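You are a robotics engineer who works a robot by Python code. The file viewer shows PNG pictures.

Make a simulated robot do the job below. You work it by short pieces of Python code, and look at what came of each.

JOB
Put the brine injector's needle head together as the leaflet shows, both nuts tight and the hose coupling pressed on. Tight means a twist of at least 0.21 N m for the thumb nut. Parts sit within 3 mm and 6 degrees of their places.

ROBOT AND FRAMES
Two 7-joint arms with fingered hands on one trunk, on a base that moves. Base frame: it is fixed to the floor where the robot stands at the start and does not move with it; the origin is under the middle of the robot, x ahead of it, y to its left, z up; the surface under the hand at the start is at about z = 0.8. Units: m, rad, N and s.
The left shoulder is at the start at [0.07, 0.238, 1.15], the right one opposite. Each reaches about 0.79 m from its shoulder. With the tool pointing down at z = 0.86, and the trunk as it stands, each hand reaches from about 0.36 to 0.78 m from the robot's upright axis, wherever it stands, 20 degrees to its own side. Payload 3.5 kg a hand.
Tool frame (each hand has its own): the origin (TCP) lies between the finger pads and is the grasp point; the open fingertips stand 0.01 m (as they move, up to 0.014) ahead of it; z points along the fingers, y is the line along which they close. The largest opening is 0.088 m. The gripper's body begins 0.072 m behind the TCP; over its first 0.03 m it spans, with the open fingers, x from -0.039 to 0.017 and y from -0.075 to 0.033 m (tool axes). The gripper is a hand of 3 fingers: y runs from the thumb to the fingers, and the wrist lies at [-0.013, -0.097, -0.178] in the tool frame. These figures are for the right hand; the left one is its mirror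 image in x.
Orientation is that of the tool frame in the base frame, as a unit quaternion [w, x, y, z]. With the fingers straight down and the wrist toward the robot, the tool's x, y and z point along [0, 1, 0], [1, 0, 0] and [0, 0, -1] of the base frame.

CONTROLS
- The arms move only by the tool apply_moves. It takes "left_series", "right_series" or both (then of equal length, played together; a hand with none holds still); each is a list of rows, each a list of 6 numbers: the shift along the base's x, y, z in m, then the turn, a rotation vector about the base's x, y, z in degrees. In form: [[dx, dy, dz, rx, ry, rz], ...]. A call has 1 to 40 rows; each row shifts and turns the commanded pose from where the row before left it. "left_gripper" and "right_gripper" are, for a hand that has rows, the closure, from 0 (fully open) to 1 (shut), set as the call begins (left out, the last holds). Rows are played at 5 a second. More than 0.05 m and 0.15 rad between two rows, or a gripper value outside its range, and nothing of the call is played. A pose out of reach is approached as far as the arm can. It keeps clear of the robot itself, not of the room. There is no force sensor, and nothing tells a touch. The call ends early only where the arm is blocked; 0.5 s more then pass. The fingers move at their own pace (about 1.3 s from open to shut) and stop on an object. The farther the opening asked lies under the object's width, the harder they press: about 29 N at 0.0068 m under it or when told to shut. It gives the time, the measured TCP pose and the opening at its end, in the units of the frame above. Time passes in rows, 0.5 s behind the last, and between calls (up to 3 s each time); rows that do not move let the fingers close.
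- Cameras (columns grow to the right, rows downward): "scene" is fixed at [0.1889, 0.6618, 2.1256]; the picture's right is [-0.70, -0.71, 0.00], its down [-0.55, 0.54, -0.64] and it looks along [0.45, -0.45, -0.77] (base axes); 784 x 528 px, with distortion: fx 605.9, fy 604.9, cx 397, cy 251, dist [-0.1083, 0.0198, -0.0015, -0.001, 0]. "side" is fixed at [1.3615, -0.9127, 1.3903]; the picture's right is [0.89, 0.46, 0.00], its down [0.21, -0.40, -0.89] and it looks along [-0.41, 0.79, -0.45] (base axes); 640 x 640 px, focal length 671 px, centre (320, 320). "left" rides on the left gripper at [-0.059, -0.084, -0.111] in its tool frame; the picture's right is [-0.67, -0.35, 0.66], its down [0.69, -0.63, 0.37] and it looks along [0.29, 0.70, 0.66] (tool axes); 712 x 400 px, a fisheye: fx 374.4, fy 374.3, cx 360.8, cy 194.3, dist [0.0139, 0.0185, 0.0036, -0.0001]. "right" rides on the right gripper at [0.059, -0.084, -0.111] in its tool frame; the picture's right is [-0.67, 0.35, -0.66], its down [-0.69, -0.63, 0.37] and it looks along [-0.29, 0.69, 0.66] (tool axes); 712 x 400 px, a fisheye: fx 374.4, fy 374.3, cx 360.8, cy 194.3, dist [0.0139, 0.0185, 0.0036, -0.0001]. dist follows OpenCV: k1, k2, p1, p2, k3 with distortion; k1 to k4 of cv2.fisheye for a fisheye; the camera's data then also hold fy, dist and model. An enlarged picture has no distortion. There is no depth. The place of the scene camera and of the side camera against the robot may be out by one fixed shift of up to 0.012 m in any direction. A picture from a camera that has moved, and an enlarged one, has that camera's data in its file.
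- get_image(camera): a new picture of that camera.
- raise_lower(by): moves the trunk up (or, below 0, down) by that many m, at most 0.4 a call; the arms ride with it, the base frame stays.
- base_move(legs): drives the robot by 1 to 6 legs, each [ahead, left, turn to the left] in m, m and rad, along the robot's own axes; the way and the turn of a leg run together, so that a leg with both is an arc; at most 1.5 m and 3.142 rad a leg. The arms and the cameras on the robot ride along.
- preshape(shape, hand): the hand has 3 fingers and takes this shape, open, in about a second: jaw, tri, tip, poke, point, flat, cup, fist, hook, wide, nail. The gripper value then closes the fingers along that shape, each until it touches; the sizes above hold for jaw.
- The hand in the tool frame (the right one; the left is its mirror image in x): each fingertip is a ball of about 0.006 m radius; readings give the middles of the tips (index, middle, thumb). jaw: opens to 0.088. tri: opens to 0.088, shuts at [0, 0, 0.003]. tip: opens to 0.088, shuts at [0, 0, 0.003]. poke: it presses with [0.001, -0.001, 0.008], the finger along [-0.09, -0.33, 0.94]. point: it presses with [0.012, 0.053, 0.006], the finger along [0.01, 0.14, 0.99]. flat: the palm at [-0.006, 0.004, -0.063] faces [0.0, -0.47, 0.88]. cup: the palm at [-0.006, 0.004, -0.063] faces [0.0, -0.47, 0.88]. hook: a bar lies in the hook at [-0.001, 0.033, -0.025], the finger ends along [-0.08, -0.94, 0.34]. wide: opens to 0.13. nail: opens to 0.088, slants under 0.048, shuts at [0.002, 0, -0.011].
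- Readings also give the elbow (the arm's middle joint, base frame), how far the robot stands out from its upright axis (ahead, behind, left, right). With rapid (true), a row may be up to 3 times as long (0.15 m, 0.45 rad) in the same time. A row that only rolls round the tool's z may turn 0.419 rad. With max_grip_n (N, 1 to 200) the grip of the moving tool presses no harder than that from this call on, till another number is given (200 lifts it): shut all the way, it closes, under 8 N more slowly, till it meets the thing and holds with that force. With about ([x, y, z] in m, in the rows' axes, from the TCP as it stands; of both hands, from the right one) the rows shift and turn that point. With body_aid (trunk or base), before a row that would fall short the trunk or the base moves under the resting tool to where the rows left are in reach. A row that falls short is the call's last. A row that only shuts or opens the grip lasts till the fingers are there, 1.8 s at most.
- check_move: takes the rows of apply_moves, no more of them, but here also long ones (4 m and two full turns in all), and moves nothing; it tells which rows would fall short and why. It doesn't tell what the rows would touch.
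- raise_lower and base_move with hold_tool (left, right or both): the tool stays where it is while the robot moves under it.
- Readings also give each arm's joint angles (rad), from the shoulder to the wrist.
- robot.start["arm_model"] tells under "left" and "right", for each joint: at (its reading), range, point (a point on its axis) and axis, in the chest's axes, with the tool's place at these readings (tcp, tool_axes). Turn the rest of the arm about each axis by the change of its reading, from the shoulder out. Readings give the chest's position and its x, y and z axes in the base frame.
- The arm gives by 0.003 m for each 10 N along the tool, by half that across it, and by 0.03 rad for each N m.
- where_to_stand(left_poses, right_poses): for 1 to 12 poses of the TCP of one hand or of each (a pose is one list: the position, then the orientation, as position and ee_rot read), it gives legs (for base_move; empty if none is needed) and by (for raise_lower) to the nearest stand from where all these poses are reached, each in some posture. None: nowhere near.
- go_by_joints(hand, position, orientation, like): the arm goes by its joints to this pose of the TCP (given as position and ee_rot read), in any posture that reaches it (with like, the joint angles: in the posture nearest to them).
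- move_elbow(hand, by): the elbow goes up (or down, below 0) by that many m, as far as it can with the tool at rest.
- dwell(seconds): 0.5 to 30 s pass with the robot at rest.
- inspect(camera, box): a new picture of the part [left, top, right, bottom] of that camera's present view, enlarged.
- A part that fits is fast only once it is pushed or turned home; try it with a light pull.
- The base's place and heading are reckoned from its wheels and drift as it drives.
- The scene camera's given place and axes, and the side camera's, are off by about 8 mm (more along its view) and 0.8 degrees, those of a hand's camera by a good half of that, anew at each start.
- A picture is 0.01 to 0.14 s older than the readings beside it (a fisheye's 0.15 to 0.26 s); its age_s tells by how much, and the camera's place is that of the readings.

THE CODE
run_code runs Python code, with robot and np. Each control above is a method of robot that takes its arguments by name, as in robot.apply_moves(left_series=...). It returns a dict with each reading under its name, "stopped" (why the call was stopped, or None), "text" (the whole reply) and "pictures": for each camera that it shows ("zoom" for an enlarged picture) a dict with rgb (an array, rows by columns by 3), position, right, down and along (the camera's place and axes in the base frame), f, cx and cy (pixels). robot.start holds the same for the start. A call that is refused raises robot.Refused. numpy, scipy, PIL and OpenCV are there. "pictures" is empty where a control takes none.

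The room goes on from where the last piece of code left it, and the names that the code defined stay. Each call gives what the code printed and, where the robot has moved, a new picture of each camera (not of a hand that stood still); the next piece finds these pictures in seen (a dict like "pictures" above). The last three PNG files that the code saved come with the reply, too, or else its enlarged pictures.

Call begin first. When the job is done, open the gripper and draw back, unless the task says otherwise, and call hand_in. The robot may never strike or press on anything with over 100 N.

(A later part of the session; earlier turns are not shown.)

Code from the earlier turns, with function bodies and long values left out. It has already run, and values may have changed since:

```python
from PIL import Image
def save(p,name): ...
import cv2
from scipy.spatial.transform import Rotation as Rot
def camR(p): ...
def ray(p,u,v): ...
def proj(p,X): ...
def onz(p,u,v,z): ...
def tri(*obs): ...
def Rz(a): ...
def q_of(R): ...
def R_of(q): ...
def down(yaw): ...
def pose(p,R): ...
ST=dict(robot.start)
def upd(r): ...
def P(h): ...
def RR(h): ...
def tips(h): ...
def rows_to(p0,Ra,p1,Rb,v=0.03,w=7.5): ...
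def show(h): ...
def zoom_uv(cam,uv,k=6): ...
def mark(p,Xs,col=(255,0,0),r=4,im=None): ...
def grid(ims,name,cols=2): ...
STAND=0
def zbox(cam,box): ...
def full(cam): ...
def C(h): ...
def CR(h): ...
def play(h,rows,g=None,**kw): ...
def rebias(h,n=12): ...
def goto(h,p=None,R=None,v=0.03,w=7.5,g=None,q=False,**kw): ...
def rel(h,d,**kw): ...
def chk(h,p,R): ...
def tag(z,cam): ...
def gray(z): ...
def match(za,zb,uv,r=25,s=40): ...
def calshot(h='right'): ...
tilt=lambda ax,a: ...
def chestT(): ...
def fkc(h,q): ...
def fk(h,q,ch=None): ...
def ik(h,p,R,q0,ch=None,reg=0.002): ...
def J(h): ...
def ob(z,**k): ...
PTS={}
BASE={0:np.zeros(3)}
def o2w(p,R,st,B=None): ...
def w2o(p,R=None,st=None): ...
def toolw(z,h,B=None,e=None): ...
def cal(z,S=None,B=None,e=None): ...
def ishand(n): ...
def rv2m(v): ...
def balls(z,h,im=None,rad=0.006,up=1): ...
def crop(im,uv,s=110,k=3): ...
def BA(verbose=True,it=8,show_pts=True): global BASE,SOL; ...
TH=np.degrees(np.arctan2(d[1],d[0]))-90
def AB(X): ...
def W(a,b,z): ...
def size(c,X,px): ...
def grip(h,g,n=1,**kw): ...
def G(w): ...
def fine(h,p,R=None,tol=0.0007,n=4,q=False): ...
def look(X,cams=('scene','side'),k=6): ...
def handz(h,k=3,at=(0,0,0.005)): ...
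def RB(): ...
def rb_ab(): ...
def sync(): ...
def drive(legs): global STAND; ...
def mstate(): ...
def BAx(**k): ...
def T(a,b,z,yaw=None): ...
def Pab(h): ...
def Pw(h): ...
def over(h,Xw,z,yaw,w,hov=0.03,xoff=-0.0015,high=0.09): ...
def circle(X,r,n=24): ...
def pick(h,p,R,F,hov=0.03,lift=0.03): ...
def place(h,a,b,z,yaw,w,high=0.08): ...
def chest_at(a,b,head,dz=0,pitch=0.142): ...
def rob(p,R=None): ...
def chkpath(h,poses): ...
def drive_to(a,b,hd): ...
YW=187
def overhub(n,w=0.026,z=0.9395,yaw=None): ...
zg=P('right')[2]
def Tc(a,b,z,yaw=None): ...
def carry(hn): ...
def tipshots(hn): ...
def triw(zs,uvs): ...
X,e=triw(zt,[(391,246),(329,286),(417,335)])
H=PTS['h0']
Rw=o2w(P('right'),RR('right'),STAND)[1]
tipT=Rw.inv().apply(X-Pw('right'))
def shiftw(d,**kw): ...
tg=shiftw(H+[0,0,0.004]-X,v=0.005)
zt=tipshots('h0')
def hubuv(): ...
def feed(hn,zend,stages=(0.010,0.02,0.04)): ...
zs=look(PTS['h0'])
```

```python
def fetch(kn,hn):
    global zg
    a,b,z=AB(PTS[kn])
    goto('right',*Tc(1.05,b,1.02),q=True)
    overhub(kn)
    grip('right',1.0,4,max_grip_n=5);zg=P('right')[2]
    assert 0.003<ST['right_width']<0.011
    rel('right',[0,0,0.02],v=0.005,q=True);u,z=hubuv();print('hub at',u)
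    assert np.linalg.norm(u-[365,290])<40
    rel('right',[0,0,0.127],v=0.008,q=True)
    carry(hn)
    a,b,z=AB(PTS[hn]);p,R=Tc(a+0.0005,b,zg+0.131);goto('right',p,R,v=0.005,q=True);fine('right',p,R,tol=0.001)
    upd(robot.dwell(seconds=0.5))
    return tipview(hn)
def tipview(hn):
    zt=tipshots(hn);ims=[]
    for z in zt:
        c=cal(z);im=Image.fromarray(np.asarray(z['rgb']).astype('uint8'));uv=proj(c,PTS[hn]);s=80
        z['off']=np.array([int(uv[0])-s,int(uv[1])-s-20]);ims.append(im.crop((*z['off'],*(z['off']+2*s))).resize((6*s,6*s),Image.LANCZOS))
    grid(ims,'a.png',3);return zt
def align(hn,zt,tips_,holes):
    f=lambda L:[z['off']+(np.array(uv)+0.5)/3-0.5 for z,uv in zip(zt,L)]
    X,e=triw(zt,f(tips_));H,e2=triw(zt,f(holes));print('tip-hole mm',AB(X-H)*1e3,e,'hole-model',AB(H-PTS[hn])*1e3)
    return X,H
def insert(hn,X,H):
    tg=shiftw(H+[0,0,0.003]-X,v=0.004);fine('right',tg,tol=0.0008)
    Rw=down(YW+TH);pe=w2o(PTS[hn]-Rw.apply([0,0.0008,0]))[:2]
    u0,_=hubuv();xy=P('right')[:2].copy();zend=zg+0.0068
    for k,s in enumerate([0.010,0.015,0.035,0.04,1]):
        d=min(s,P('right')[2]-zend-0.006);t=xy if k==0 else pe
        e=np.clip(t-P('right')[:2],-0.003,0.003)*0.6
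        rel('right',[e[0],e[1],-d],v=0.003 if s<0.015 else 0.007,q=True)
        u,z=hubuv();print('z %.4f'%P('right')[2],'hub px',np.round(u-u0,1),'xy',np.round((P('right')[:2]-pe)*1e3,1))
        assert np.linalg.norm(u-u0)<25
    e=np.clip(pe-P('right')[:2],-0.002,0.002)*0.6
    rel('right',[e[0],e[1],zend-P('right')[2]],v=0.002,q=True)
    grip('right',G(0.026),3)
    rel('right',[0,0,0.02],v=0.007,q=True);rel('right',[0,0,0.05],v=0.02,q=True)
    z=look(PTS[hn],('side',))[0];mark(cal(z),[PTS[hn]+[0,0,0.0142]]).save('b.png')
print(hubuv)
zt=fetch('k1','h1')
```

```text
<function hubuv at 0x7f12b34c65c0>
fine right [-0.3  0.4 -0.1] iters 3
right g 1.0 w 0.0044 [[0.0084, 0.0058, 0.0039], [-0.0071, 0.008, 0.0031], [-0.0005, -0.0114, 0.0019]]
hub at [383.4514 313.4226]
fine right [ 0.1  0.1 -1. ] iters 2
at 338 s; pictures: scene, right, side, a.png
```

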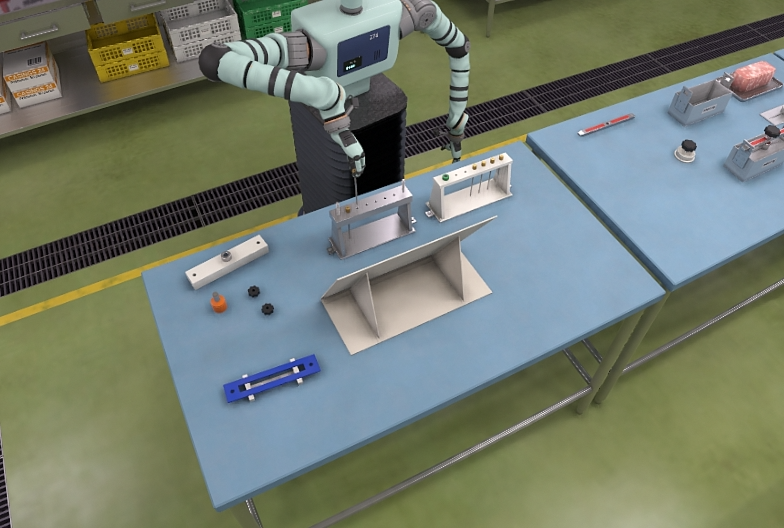

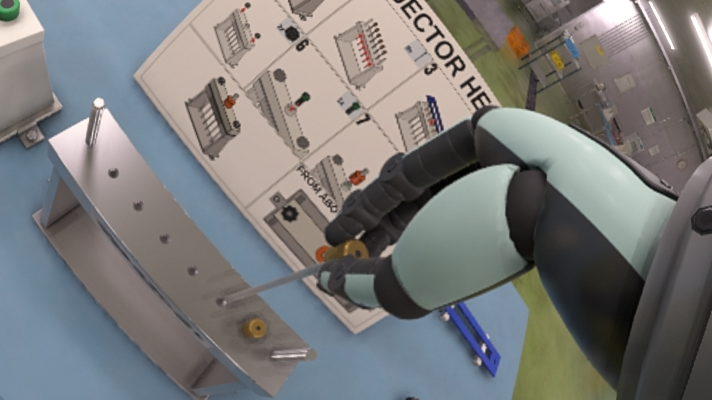

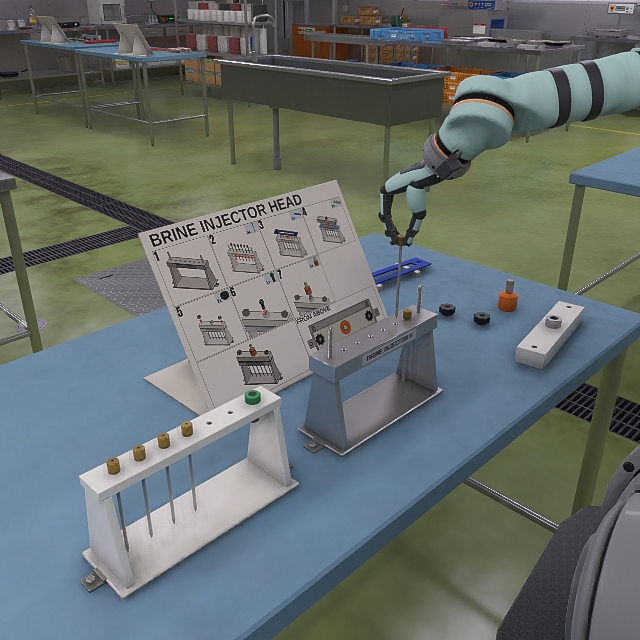

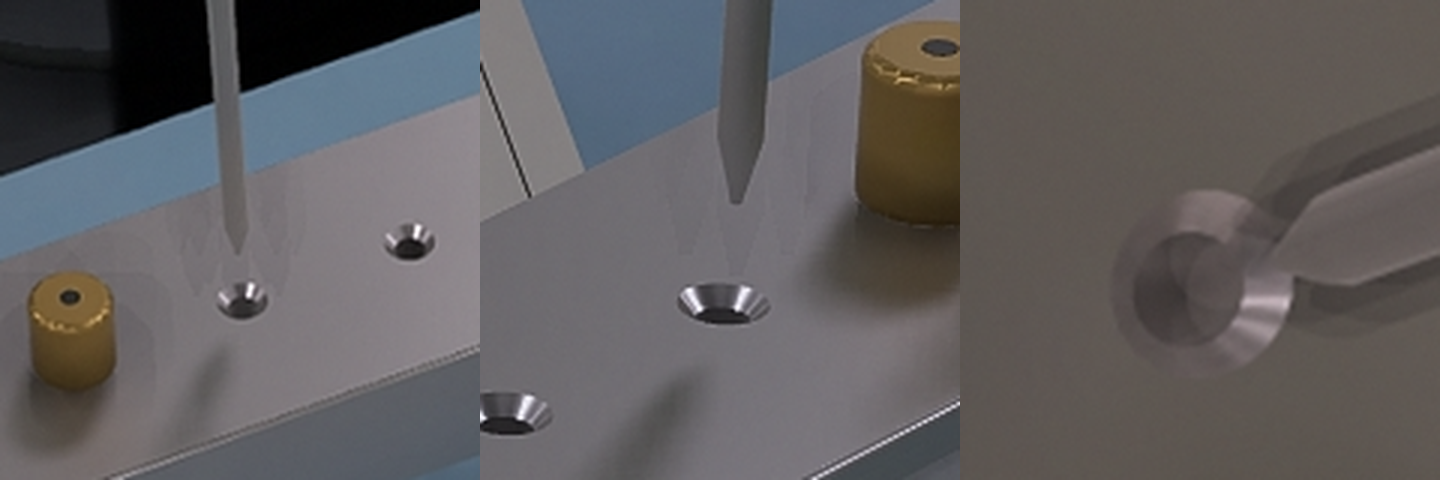

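```python
def insert(hn,X,H):
    tg=shiftw(H+[0,0,0.003]-X,v=0.004);fine('right',tg,tol=0.0008)
    ft=np.array(ST['right_fingertips']);hy=(ft[:2,1].mean()+ft[2,1])/2+0.0007
    Rw=down(YW+TH);pe=w2o(PTS[hn]-Rw.apply([0,hy,0]))[:2]
    u0,_=hubuv();xy=P('right')[:2].copy();zend=zg+0.0068
    for k,s in enumerate([0.010,0.015,0.035,0.04,1]):
        d=min(s,P('right')[2]-zend-0.006);t=xy if k==0 else pe
        e=np.clip(t-P('right')[:2],-0.003,0.003)*0.6
        rel('right',[e[0],e[1],-d],v=0.003 if s<0.015 else 0.007,q=True)
        u,z=hubuv();print('z %.4f'%P('right')[2],'hub px',np.round(u-u0,1),'xy',np.round((P('right')[:2]-pe)*1e3,1))
        assert np.linalg.norm(u-u0)<25
    e=np.clip(pe-P('right')[:2],-0.002,0.002)*0.6
    rel('right',[e[0],e[1],zend-P('right')[2]],v=0.002,q=True)
    grip('right',G(0.026),3)
    rel('right',[0,0,0.02],v=0.007,q=True);rel('right',[0,0,0.05],v=0.02,q=True)
    z=look(PTS[hn],('side',))[0];mark(cal(z),[PTS[hn]+[0,0,0.0142]]).save('b.png')
X,H=align('h1',zt,[(238,255),(256,204),(312,262)],[(242,300),(244,303),(242,284)])
insert('h1',X,H)
zt=fetch('k2','h2')
```

```text
tip-hole mm [ 0.7513 -0.0774  9.2269] [0.0004, 0.0003, 0.0006] hole-model [-0.0287 -0.1125  0.2126]
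fine right [-0.4 -0.6  0. ] iters 3
z 1.0526 hub px [0.8 0. ] xy [-1.3 -0.3]
z 1.0390 hub px [-8.4 -0.8] xy [0.9 1.5]
z 1.0029 hub px [-7.4 -2.2] xy [ 0.3 -2. ]
z 0.9631 hub px [-11.9  -0.6] xy [ 0.4 -0.5]
z 0.9540 hub px [-13.    0.1] xy [-0.2  0.3]
right g 0.7045454545454546 w 0.0259 [[0.0072, 0.0191, 0.0029], [-0.0078, 0.0195, 0.0033], [0.0007, -0.0196, 0.0029]]
fine right [-0.6  0.5 -0.1] iters 2
right g 1.0 w 0.0061 [[0.0078, 0.0084, 0.0043], [-0.0075, 0.0079, 0.0035], [0.0006, -0.0112, 0.0024]]
hub at [378.4928 310.2037]
fine right [-0.3 -0.8 -0.1] iters 3
at 376 s; pictures: scene, right, side, b.png, a.png
```

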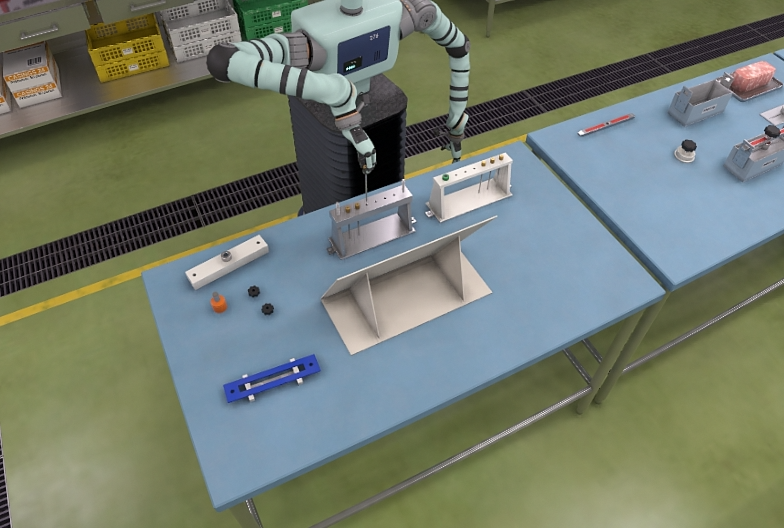

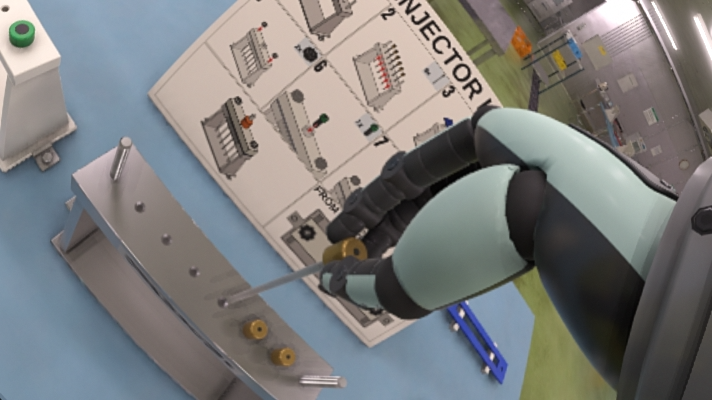

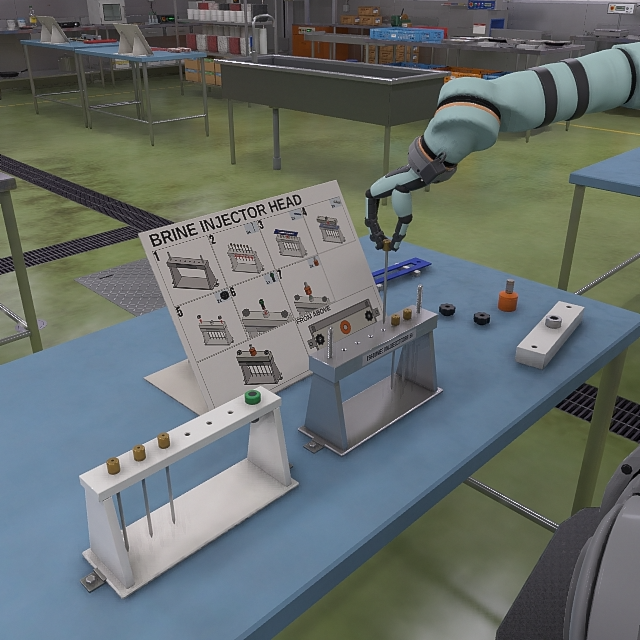

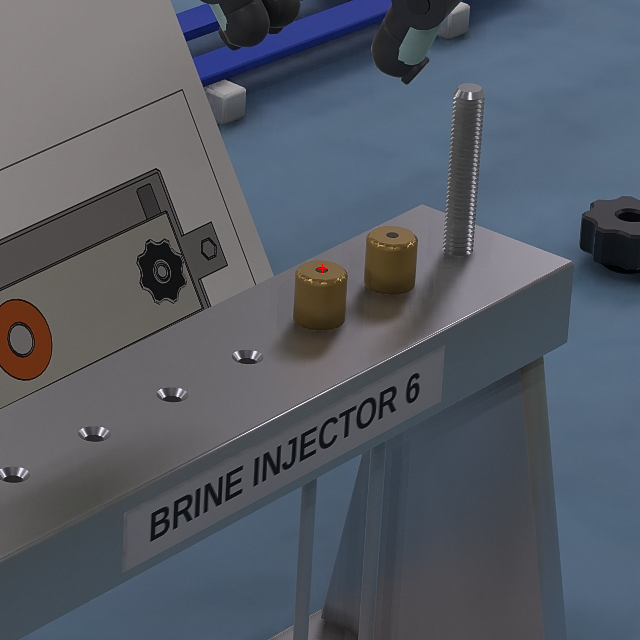

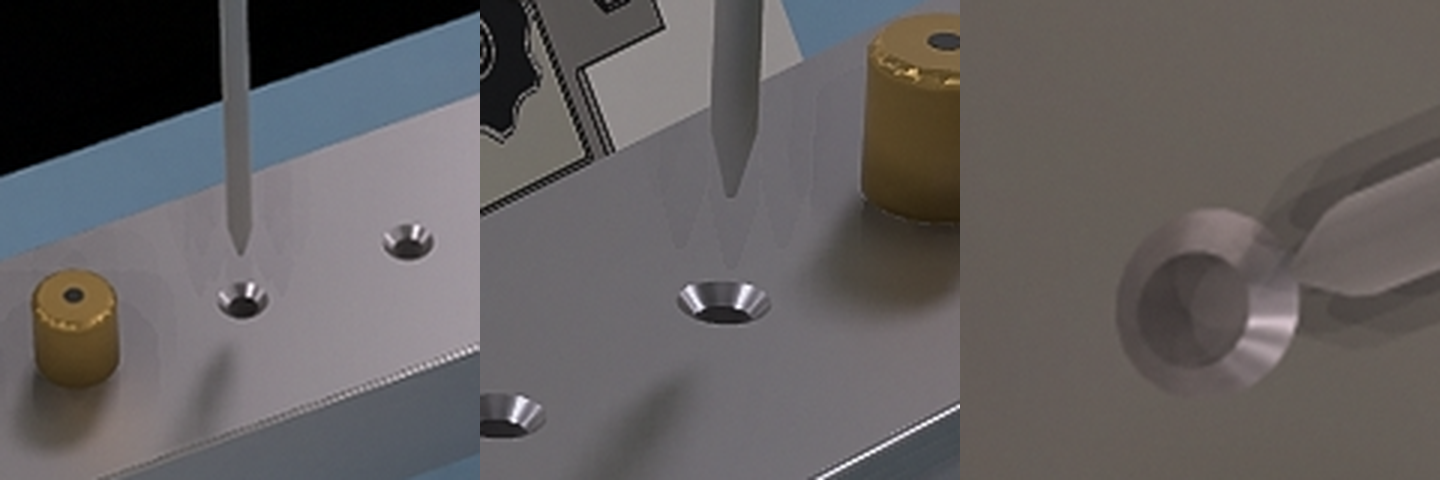

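```python
X,H=align('h2',zt,[(241,255),(252,197),(325,276)],[(243,300),(244,302),(247,303)])
insert('h2',X,H)
zt=fetch('k3','h3')
```

```text
tip-hole mm [ 0.4246 -0.1063  9.5219] [0.0001, 0.0001, 0.0001] hole-model [0.0625 0.0051 0.1266]
fine right [-0.4 -1.5  0.2] iters 3
z 1.0563 hub px [38.4 -1.2] xy [ 1.1 -1.2]
Traceback (most recent call last):
  File "code50", line 3, in <module>
    insert('h2',X,H)
    ~~~~~~^^^^^^^^^^
  File "code49", line 12, in insert
    assert np.linalg.norm(u-u0)<25
           ^^^^^^^^^^^^^^^^^^^^^^^
AssertionError
at 380 s; pictures: scene, right, side, 487_zoom.png, 489_zoom.png
```

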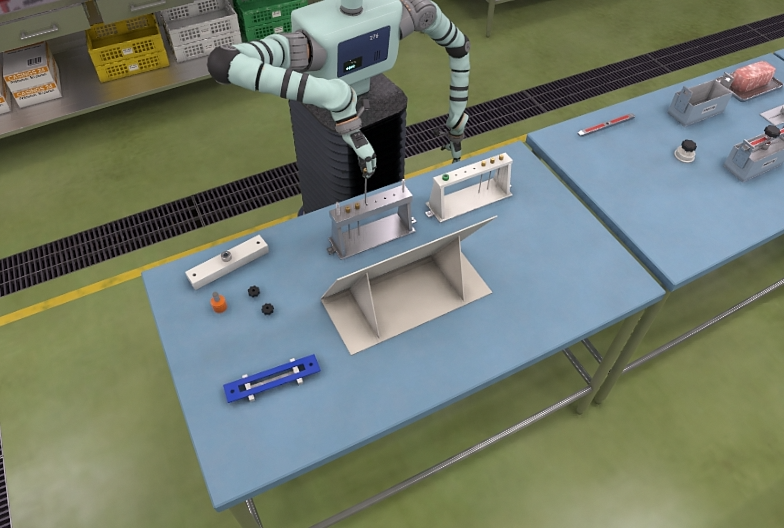

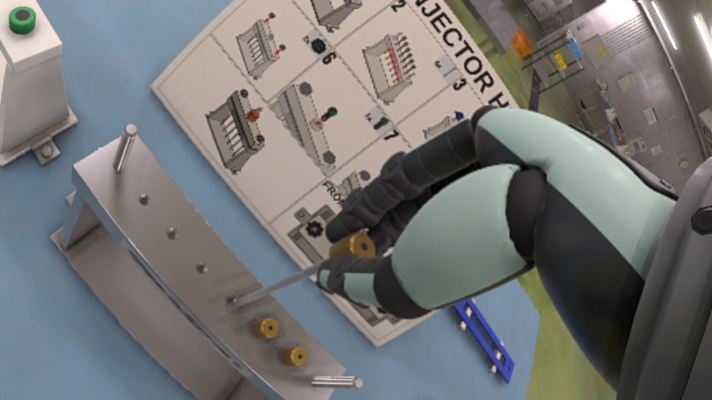

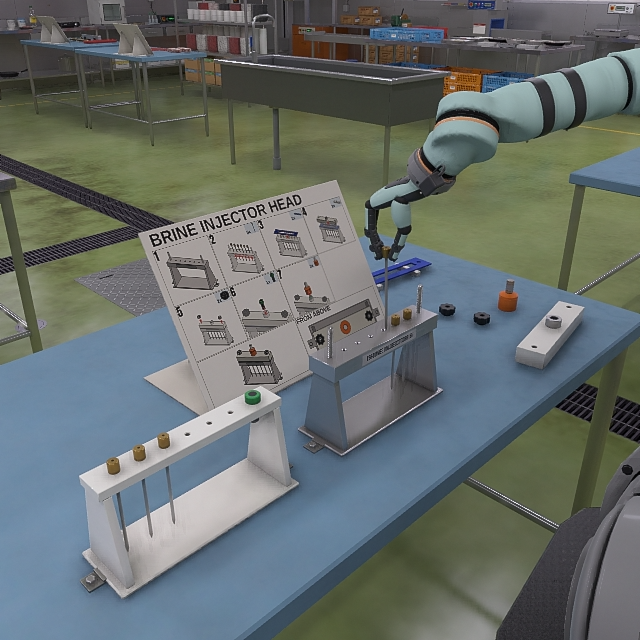

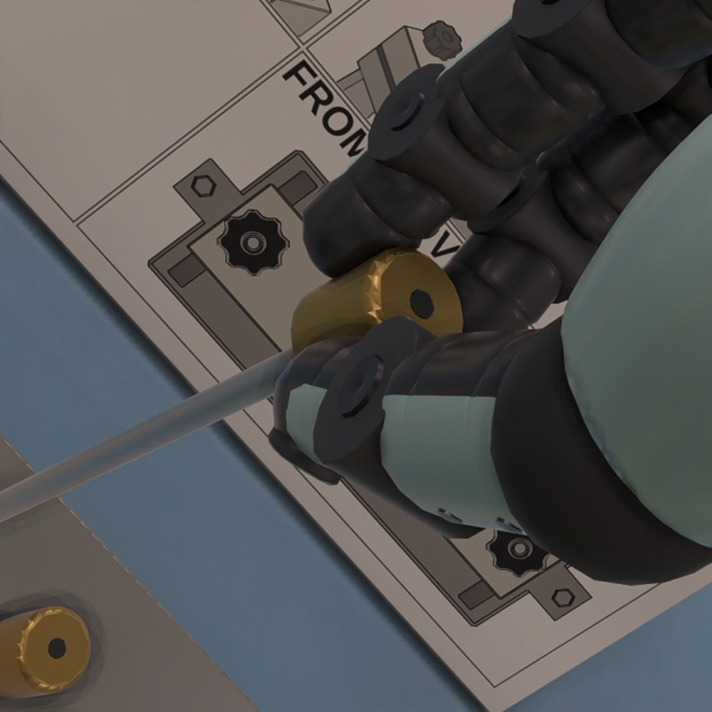

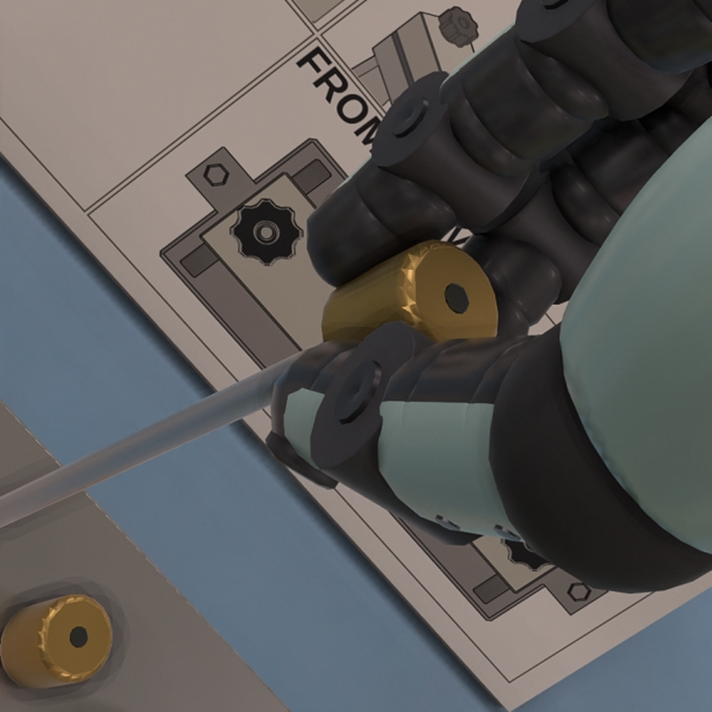

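```python
zt=tipview('h2');show('right');print(ST['right_fingertips'])
z=look(Pw('right'),('side',))[0];save(z,'b.png')
```

```text
right p [ 1.1289 -0.1111  1.0563] z [ 0.0002  0.0028 -1.    ] yaw 170.8 w 0.0058 j [2.114, 1.484, -1.885, 2.046, -2.117, 1.143, -2.328] t 379.6
[[0.0072, 0.0072, 0.0041], [-0.0075, 0.0079, 0.0035], [0.0011, -0.0096, 0.0021]]
at 380 s; pictures: a.png, b.png
```

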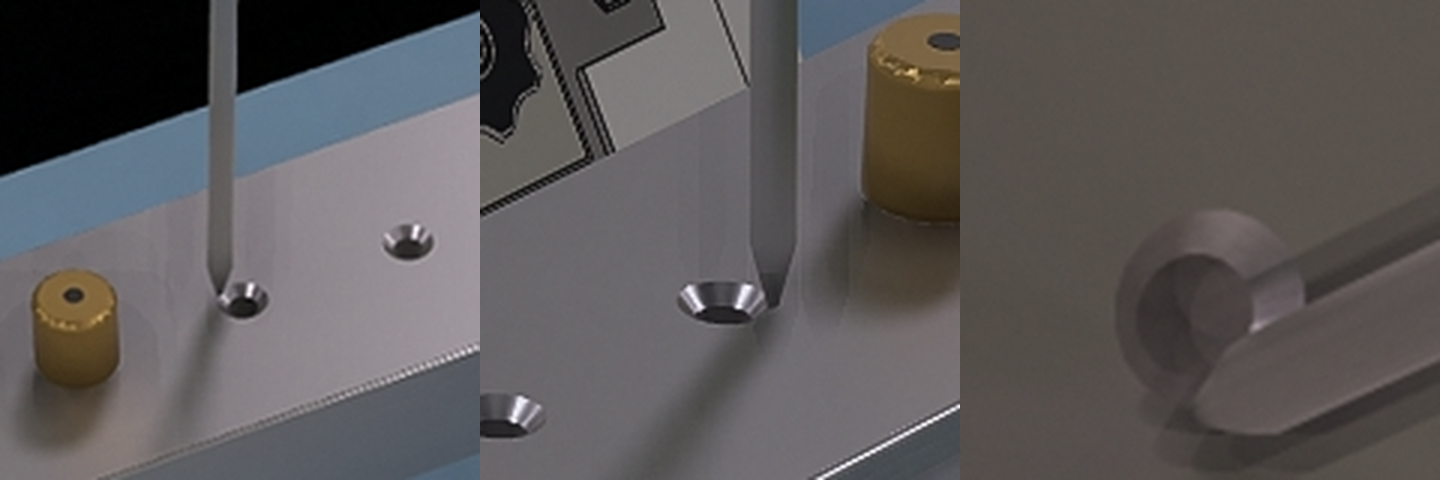

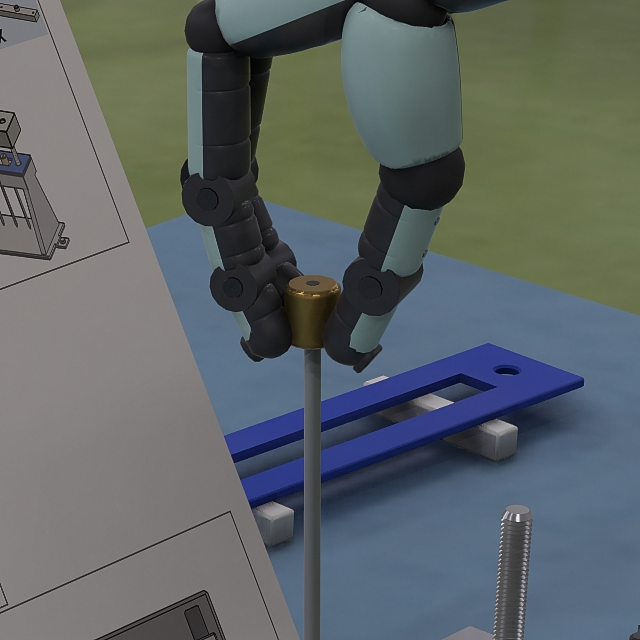

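```python
X,H=align('h2',zt,[(219,295),(293,306),(240,400)],[(243,300),(244,302),(249,304)])
rel('right',[0,0,0.005],v=0.002)
upd(robot.dwell(seconds=0.5));zt=tipview('h2');print(ST['right_fingertips'],hubuv()[0])
```

```text
tip-hole mm [ 2.848   2.5994 -0.2835] [0.0001, 0.0002, 0.0002] hole-model [0.055 0.056 0.131]
right at [ 1.128  -0.1115  1.0594] err mm [ 0.8 -2.3 -0. ] deg [ 0.3  -0.36 -0.07] w 0.0058
[[0.0066, 0.0075, 0.0048], [-0.0075, 0.0079, 0.0035], [-0.0003, -0.01, 0.002]] [419.2324 304.5969]
at 381 s; pictures: scene, right, side, a.png
```

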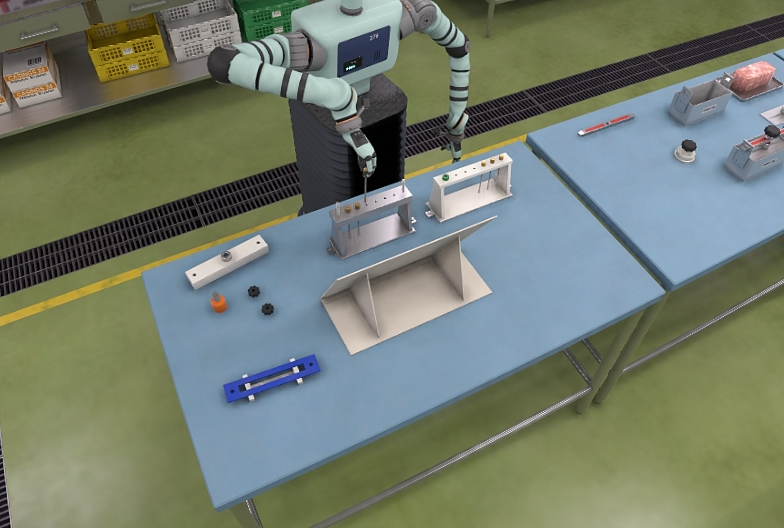

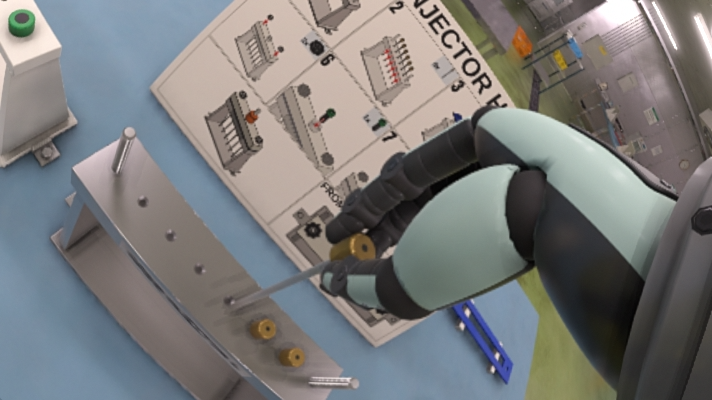

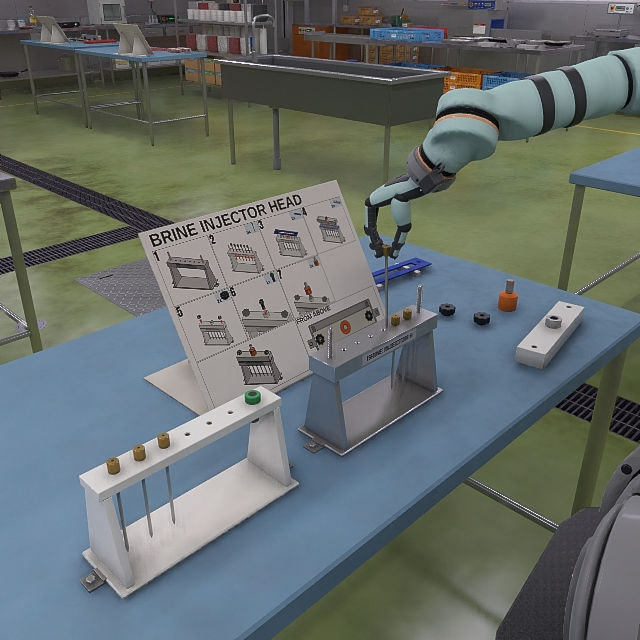

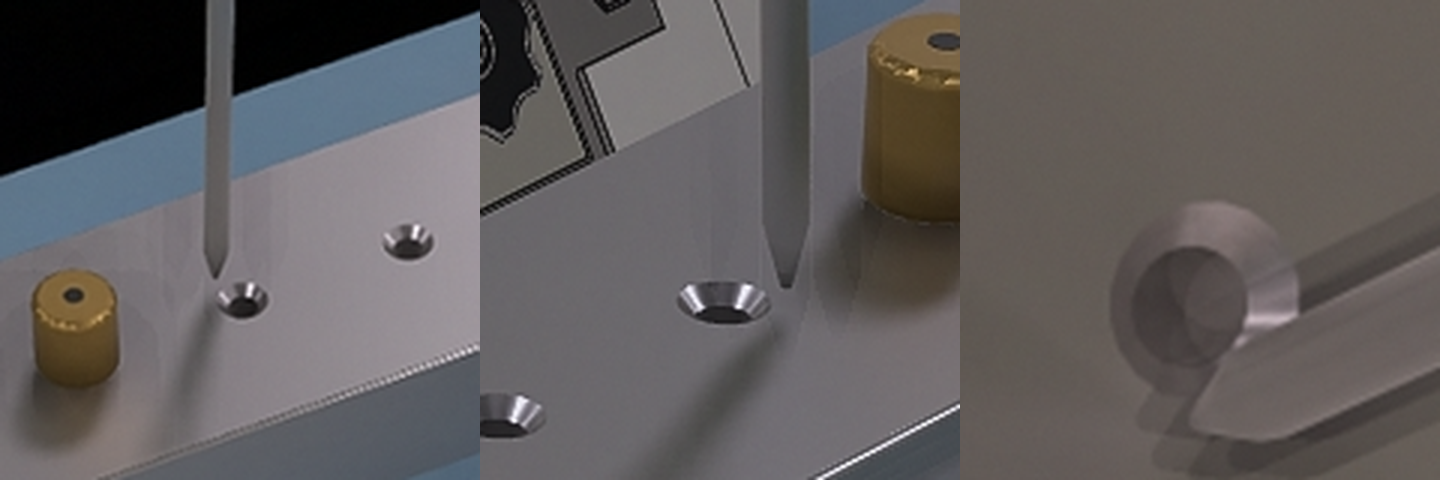

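```python
X,H=align('h2',zt,[(216,279),(306,288),(235,418)],[(243,300),(244,302),(244,298)])
tg=shiftw(H+[0,0,0.0025]-X,v=0.002);print(np.round((P('right')-tg)*1e3,1))
upd(robot.dwell(seconds=0.5));zt=tipview('h2');print(ST['right_fingertips'],hubuv()[0])
```

```text
tip-hole mm [4.2149 2.5942 1.8875] [0.0001, 0.0002, 0.0002] hole-model [ 0.0672 -0.1086  0.1314]
[-0.   1.  -0.5]
[[0.0066, 0.0075, 0.0048], [-0.0088, 0.0083, 0.0035], [-0.0003, -0.01, 0.002]] [418.2969 304.0229]
at 383 s; pictures: scene, right, side, a.png
```

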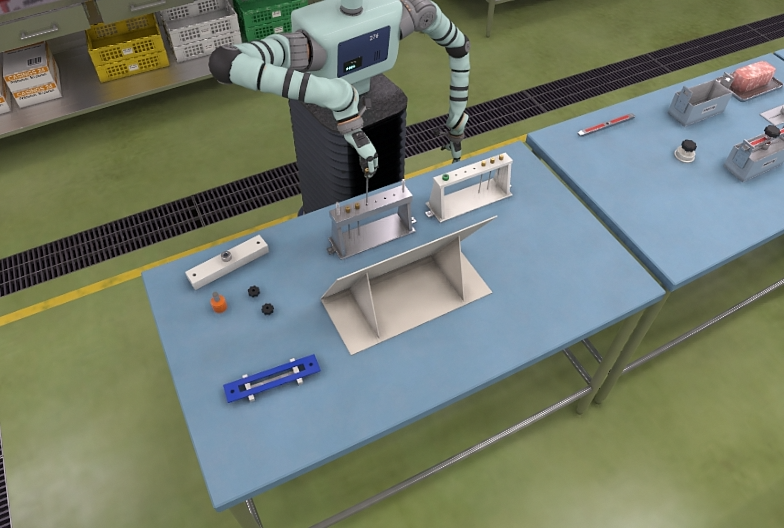

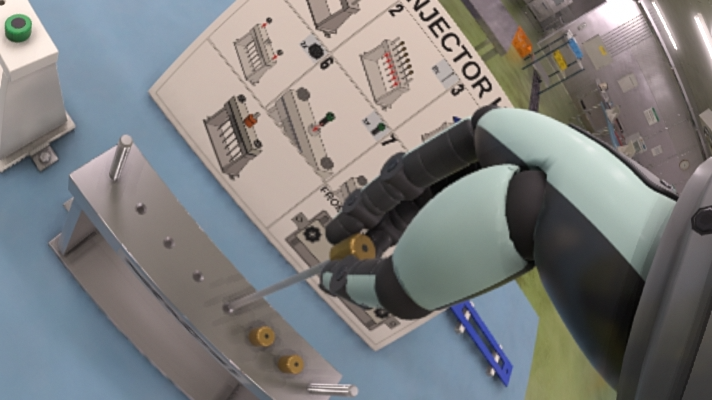

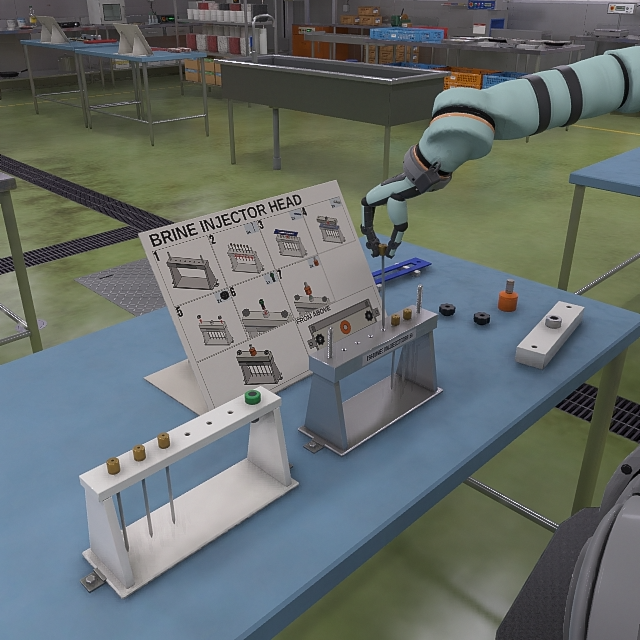

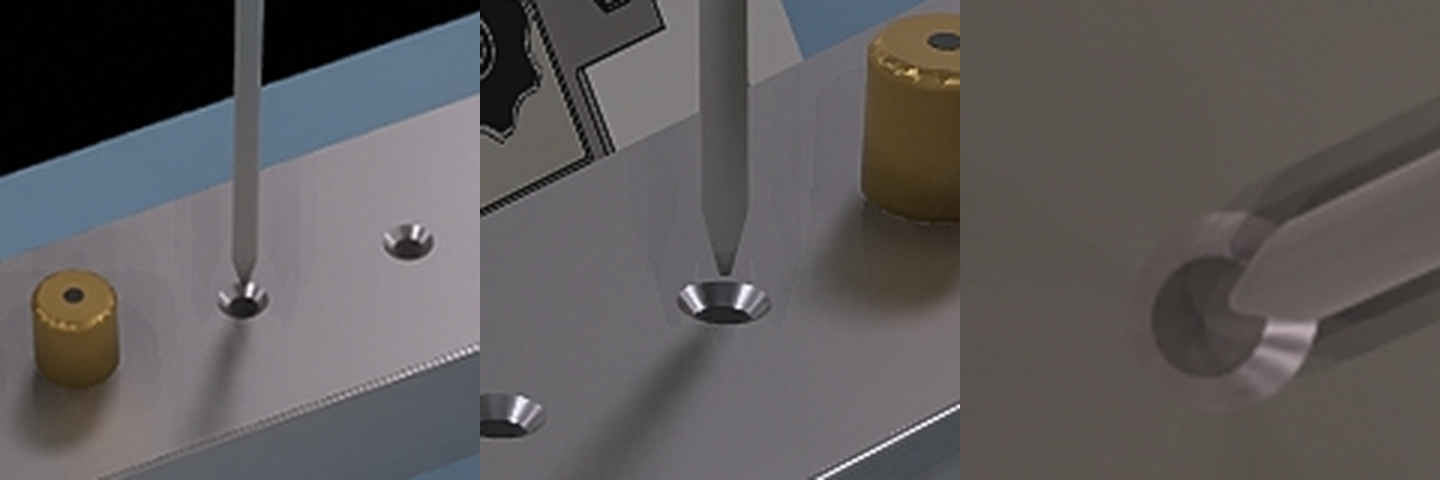

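```python
def insert(hn):
    ft=np.array(ST['right_fingertips']);hy=(ft[:2,1].mean()+ft[2,1])/2+0.0007
    Rw=down(YW+TH);pe=w2o(PTS[hn]-Rw.apply([0,hy,0]))[:2]
    u0,_=hubuv();zend=zg+0.0068
    for k,s in enumerate([0.005,0.004,0.006,0.015,0.035,0.04,1]):
        d=min(s,P('right')[2]-zend-0.006)
        e=np.clip(pe-P('right')[:2],-0.004,0.004)*(0.7 if k>2 else 0)
        rel('right',[e[0],e[1],-d],v=0.003 if s<0.015 else 0.007,q=True)
        u,z=hubuv();print('z %.4f'%P('right')[2],'hub px',np.round(u-u0,1),'xy',np.round((P('right')[:2]-pe)*1e3,1))
        assert np.linalg.norm(u-u0)<(12 if k<3 else 25)
    e=np.clip(pe-P('right')[:2],-0.002,0.002)*0.6
    rel('right',[e[0],e[1],zend-P('right')[2]],v=0.002,q=True)
    grip('right',G(0.026),3)
    rel('right',[0,0,0.02],v=0.007,q=True);rel('right',[0,0,0.05],v=0.02,q=True)
    z=look(PTS[hn],('side',))[0];mark(cal(z),[PTS[hn]+[0,0,0.0142]]).save('b.png')
def near(hn,X,H):
    tg=shiftw(H+[0,0,0.0025]-X,v=0.003);print('reading off',np.round((P('right')-tg)*1e3,1))
    upd(robot.dwell(seconds=0.5));return tipview(hn)
insert('h2')
zt=fetch('k3','h3')
```

```text
z 1.0535 hub px [1.2 0.6] xy [-4.5 -3.2]
z 1.0518 hub px [-0.2  0. ] xy [-3.8 -3.6]
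z 1.0435 hub px [0.8 0.1] xy [-3.8 -3.6]
z 1.0302 hub px [-1.   0.1] xy [-0.8 -0.7]
z 0.9941 hub px [-7.3 -1.1] xy [0.5 0.2]
z 0.9547 hub px [-6.5  3.8] xy [-0.4 -0.3]
z 0.9526 hub px [-7.3  3.5] xy [-0.9 -1.3]
right g 0.7045454545454546 w 0.0249 [[0.0075, 0.0178, 0.0045], [-0.0075, 0.0187, 0.0031], [0.0005, -0.02, 0.0024]]
fine right [ 0.1  0.6 -0.5] iters 3
right g 1.0 w 0.0021 [[0.0082, 0.0053, 0.0041], [-0.0078, 0.0076, 0.0039], [-0.0014, -0.0105, 0.0027]]
Traceback (most recent call last):
  File "code54", line 21, in <module>
    zt=fetch('k3','h3')
  File "code48", line 8, in fetch
    assert 0.003<ST['right_width']<0.011
           ^^^^^^^^^^^^^^^^^^^^^^^^^^^^^
AssertionError
at 405 s; pictures: scene, right, side, b.png
```

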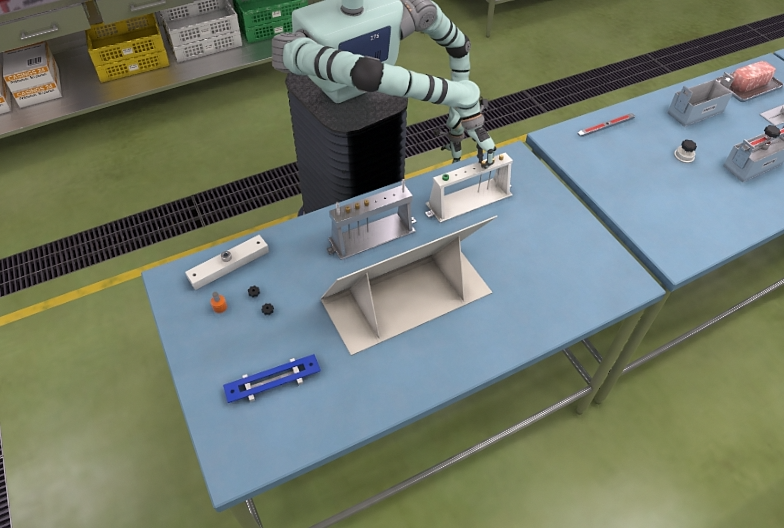

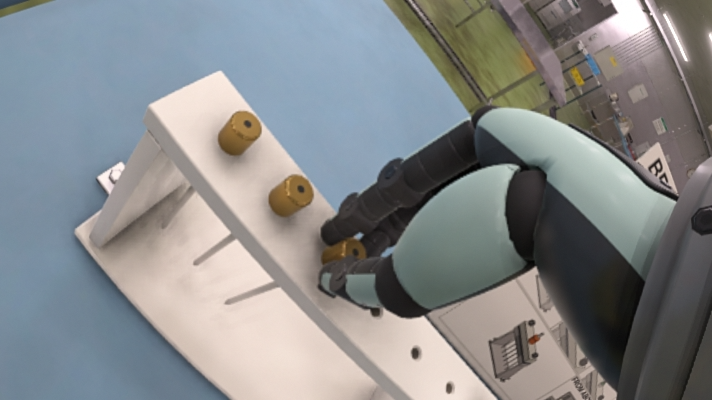

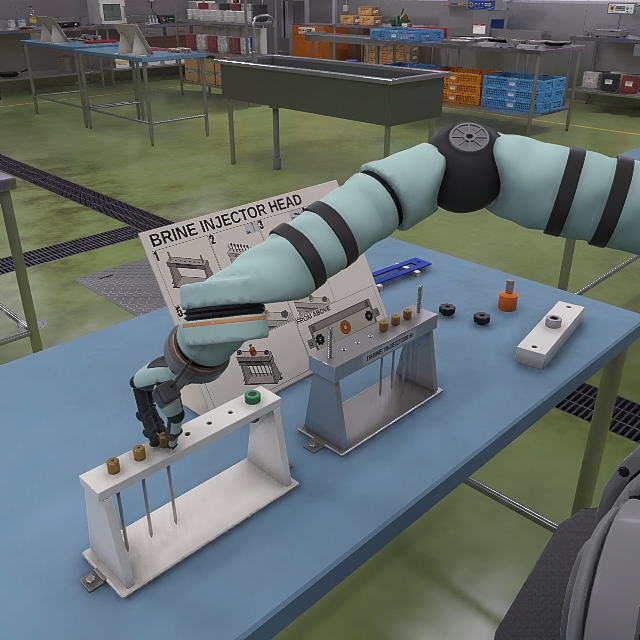

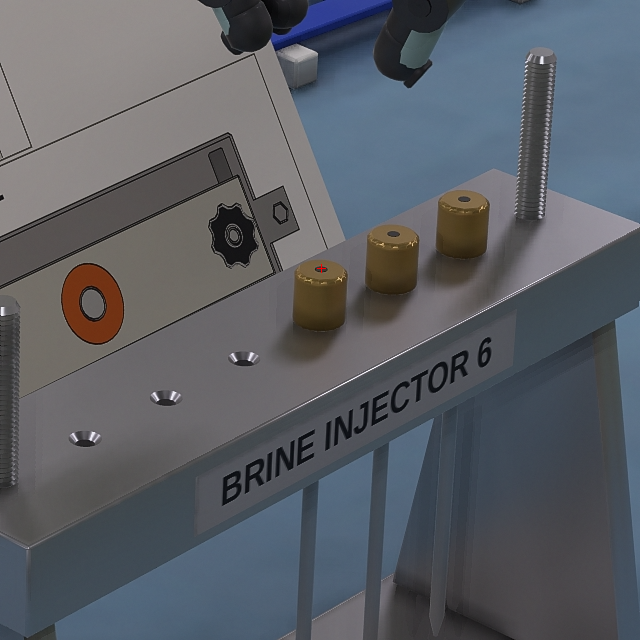

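```python
upd(robot.dwell(seconds=1.5));print(ST['right_width'],ST['right_fingertips'])
u,zh=hubuv();print(u);grid([zh,look(PTS['k3'],('side',))[0]],'a.png')
```

```text
0.0008 [[0.0082, 0.0053, 0.0041], [-0.0061, 0.0073, 0.0026], [-0.0004, -0.0107, 0.0031]]
[371.5814 311.1775]
at 407 s; pictures: scene, side, a.png
```

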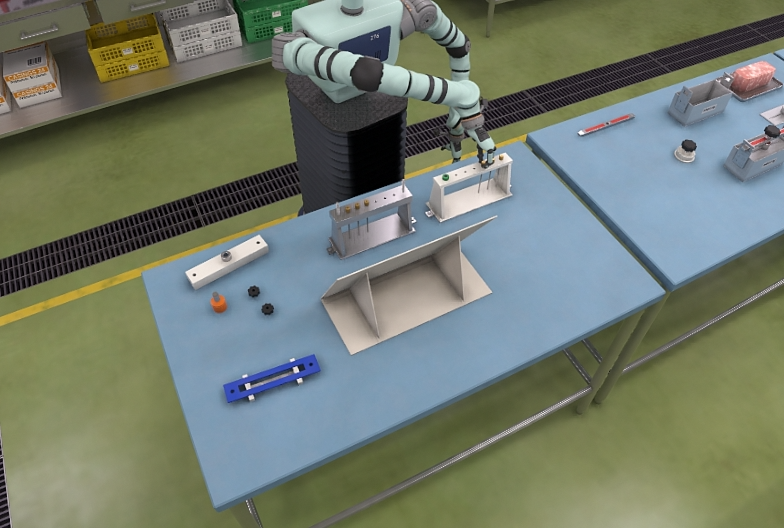

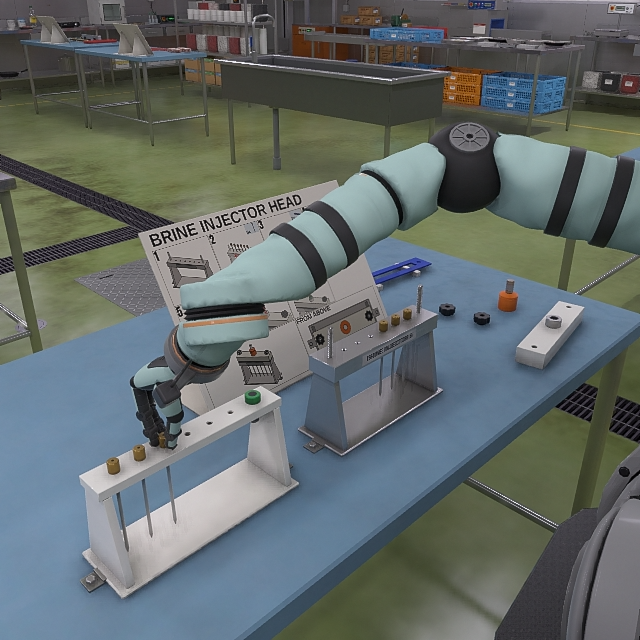

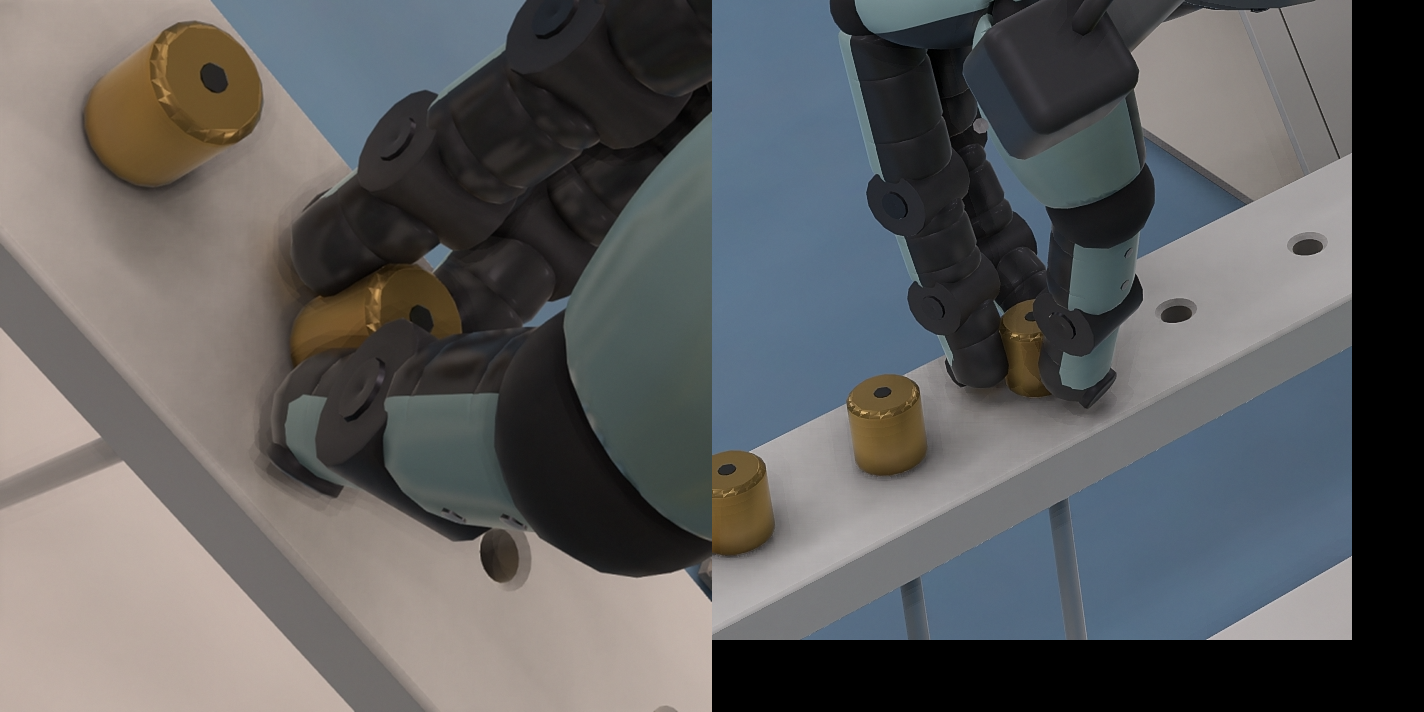

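```python
def fetch(kn,hn,again=False):
    global zg
    a,b,z=AB(PTS[kn])
    if again:
        grip('right',G(0.026),3);Rw=down(YW+TH);fine('right',*w2o(np.r_[PTS[kn][:2],0.9395]-Rw.apply([0,0.0005,0]),Rw))
    else:
        goto('right',*Tc(1.05,b,1.02),q=True);overhub(kn)
    grip('right',G(0.012),2);grip('right',G(0.0045),4,max_grip_n=6);zg=P('right')[2]
    assert 0.003<ST['right_width']<0.011
    rel('right',[0,0,0.02],v=0.005,q=True);u,z=hubuv();print('hub at',u,ST['right_width'])
    assert np.linalg.norm(u-[370,300])<30
    rel('right',[0,0,0.127],v=0.008,q=True)
    carry(hn)
    a,b,z=AB(PTS[hn]);p,R=Tc(a+0.0005,b,zg+0.130);goto('right',p,R,v=0.005,q=True);fine('right',p,R,tol=0.001)
    upd(robot.dwell(seconds=0.5));print(hubuv()[0],ST['right_width'])
    return tipview(hn)
zt=fetch('k3','h3',again=True)
```

```text
right g 0.7045454545454546 w 0.027 [[0.008, 0.0189, 0.0029], [-0.0068, 0.0181, 0.0041], [0.0002, -0.0202, 0.0019]]
fine right [ 0.2  0.5 -0.4] iters 0
right g 0.8636363636363636 w 0.0112 [[0.0072, 0.011, 0.0035], [-0.0074, 0.0107, 0.0026], [0.0007, -0.0119, 0.0027]]
right g 0.9488636363636364 w 0.0072 [[0.0081, 0.0084, 0.0035], [-0.0069, 0.0082, 0.0029], [-0.0003, -0.0097, 0.0022]]
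hub at [376.0439 301.244 ] 0.0069
fine right [ 0.  -0.6 -0.8] iters 3
[399.8691 297.7075] 0.0075
at 427 s; pictures: scene, right, side, a.png
```

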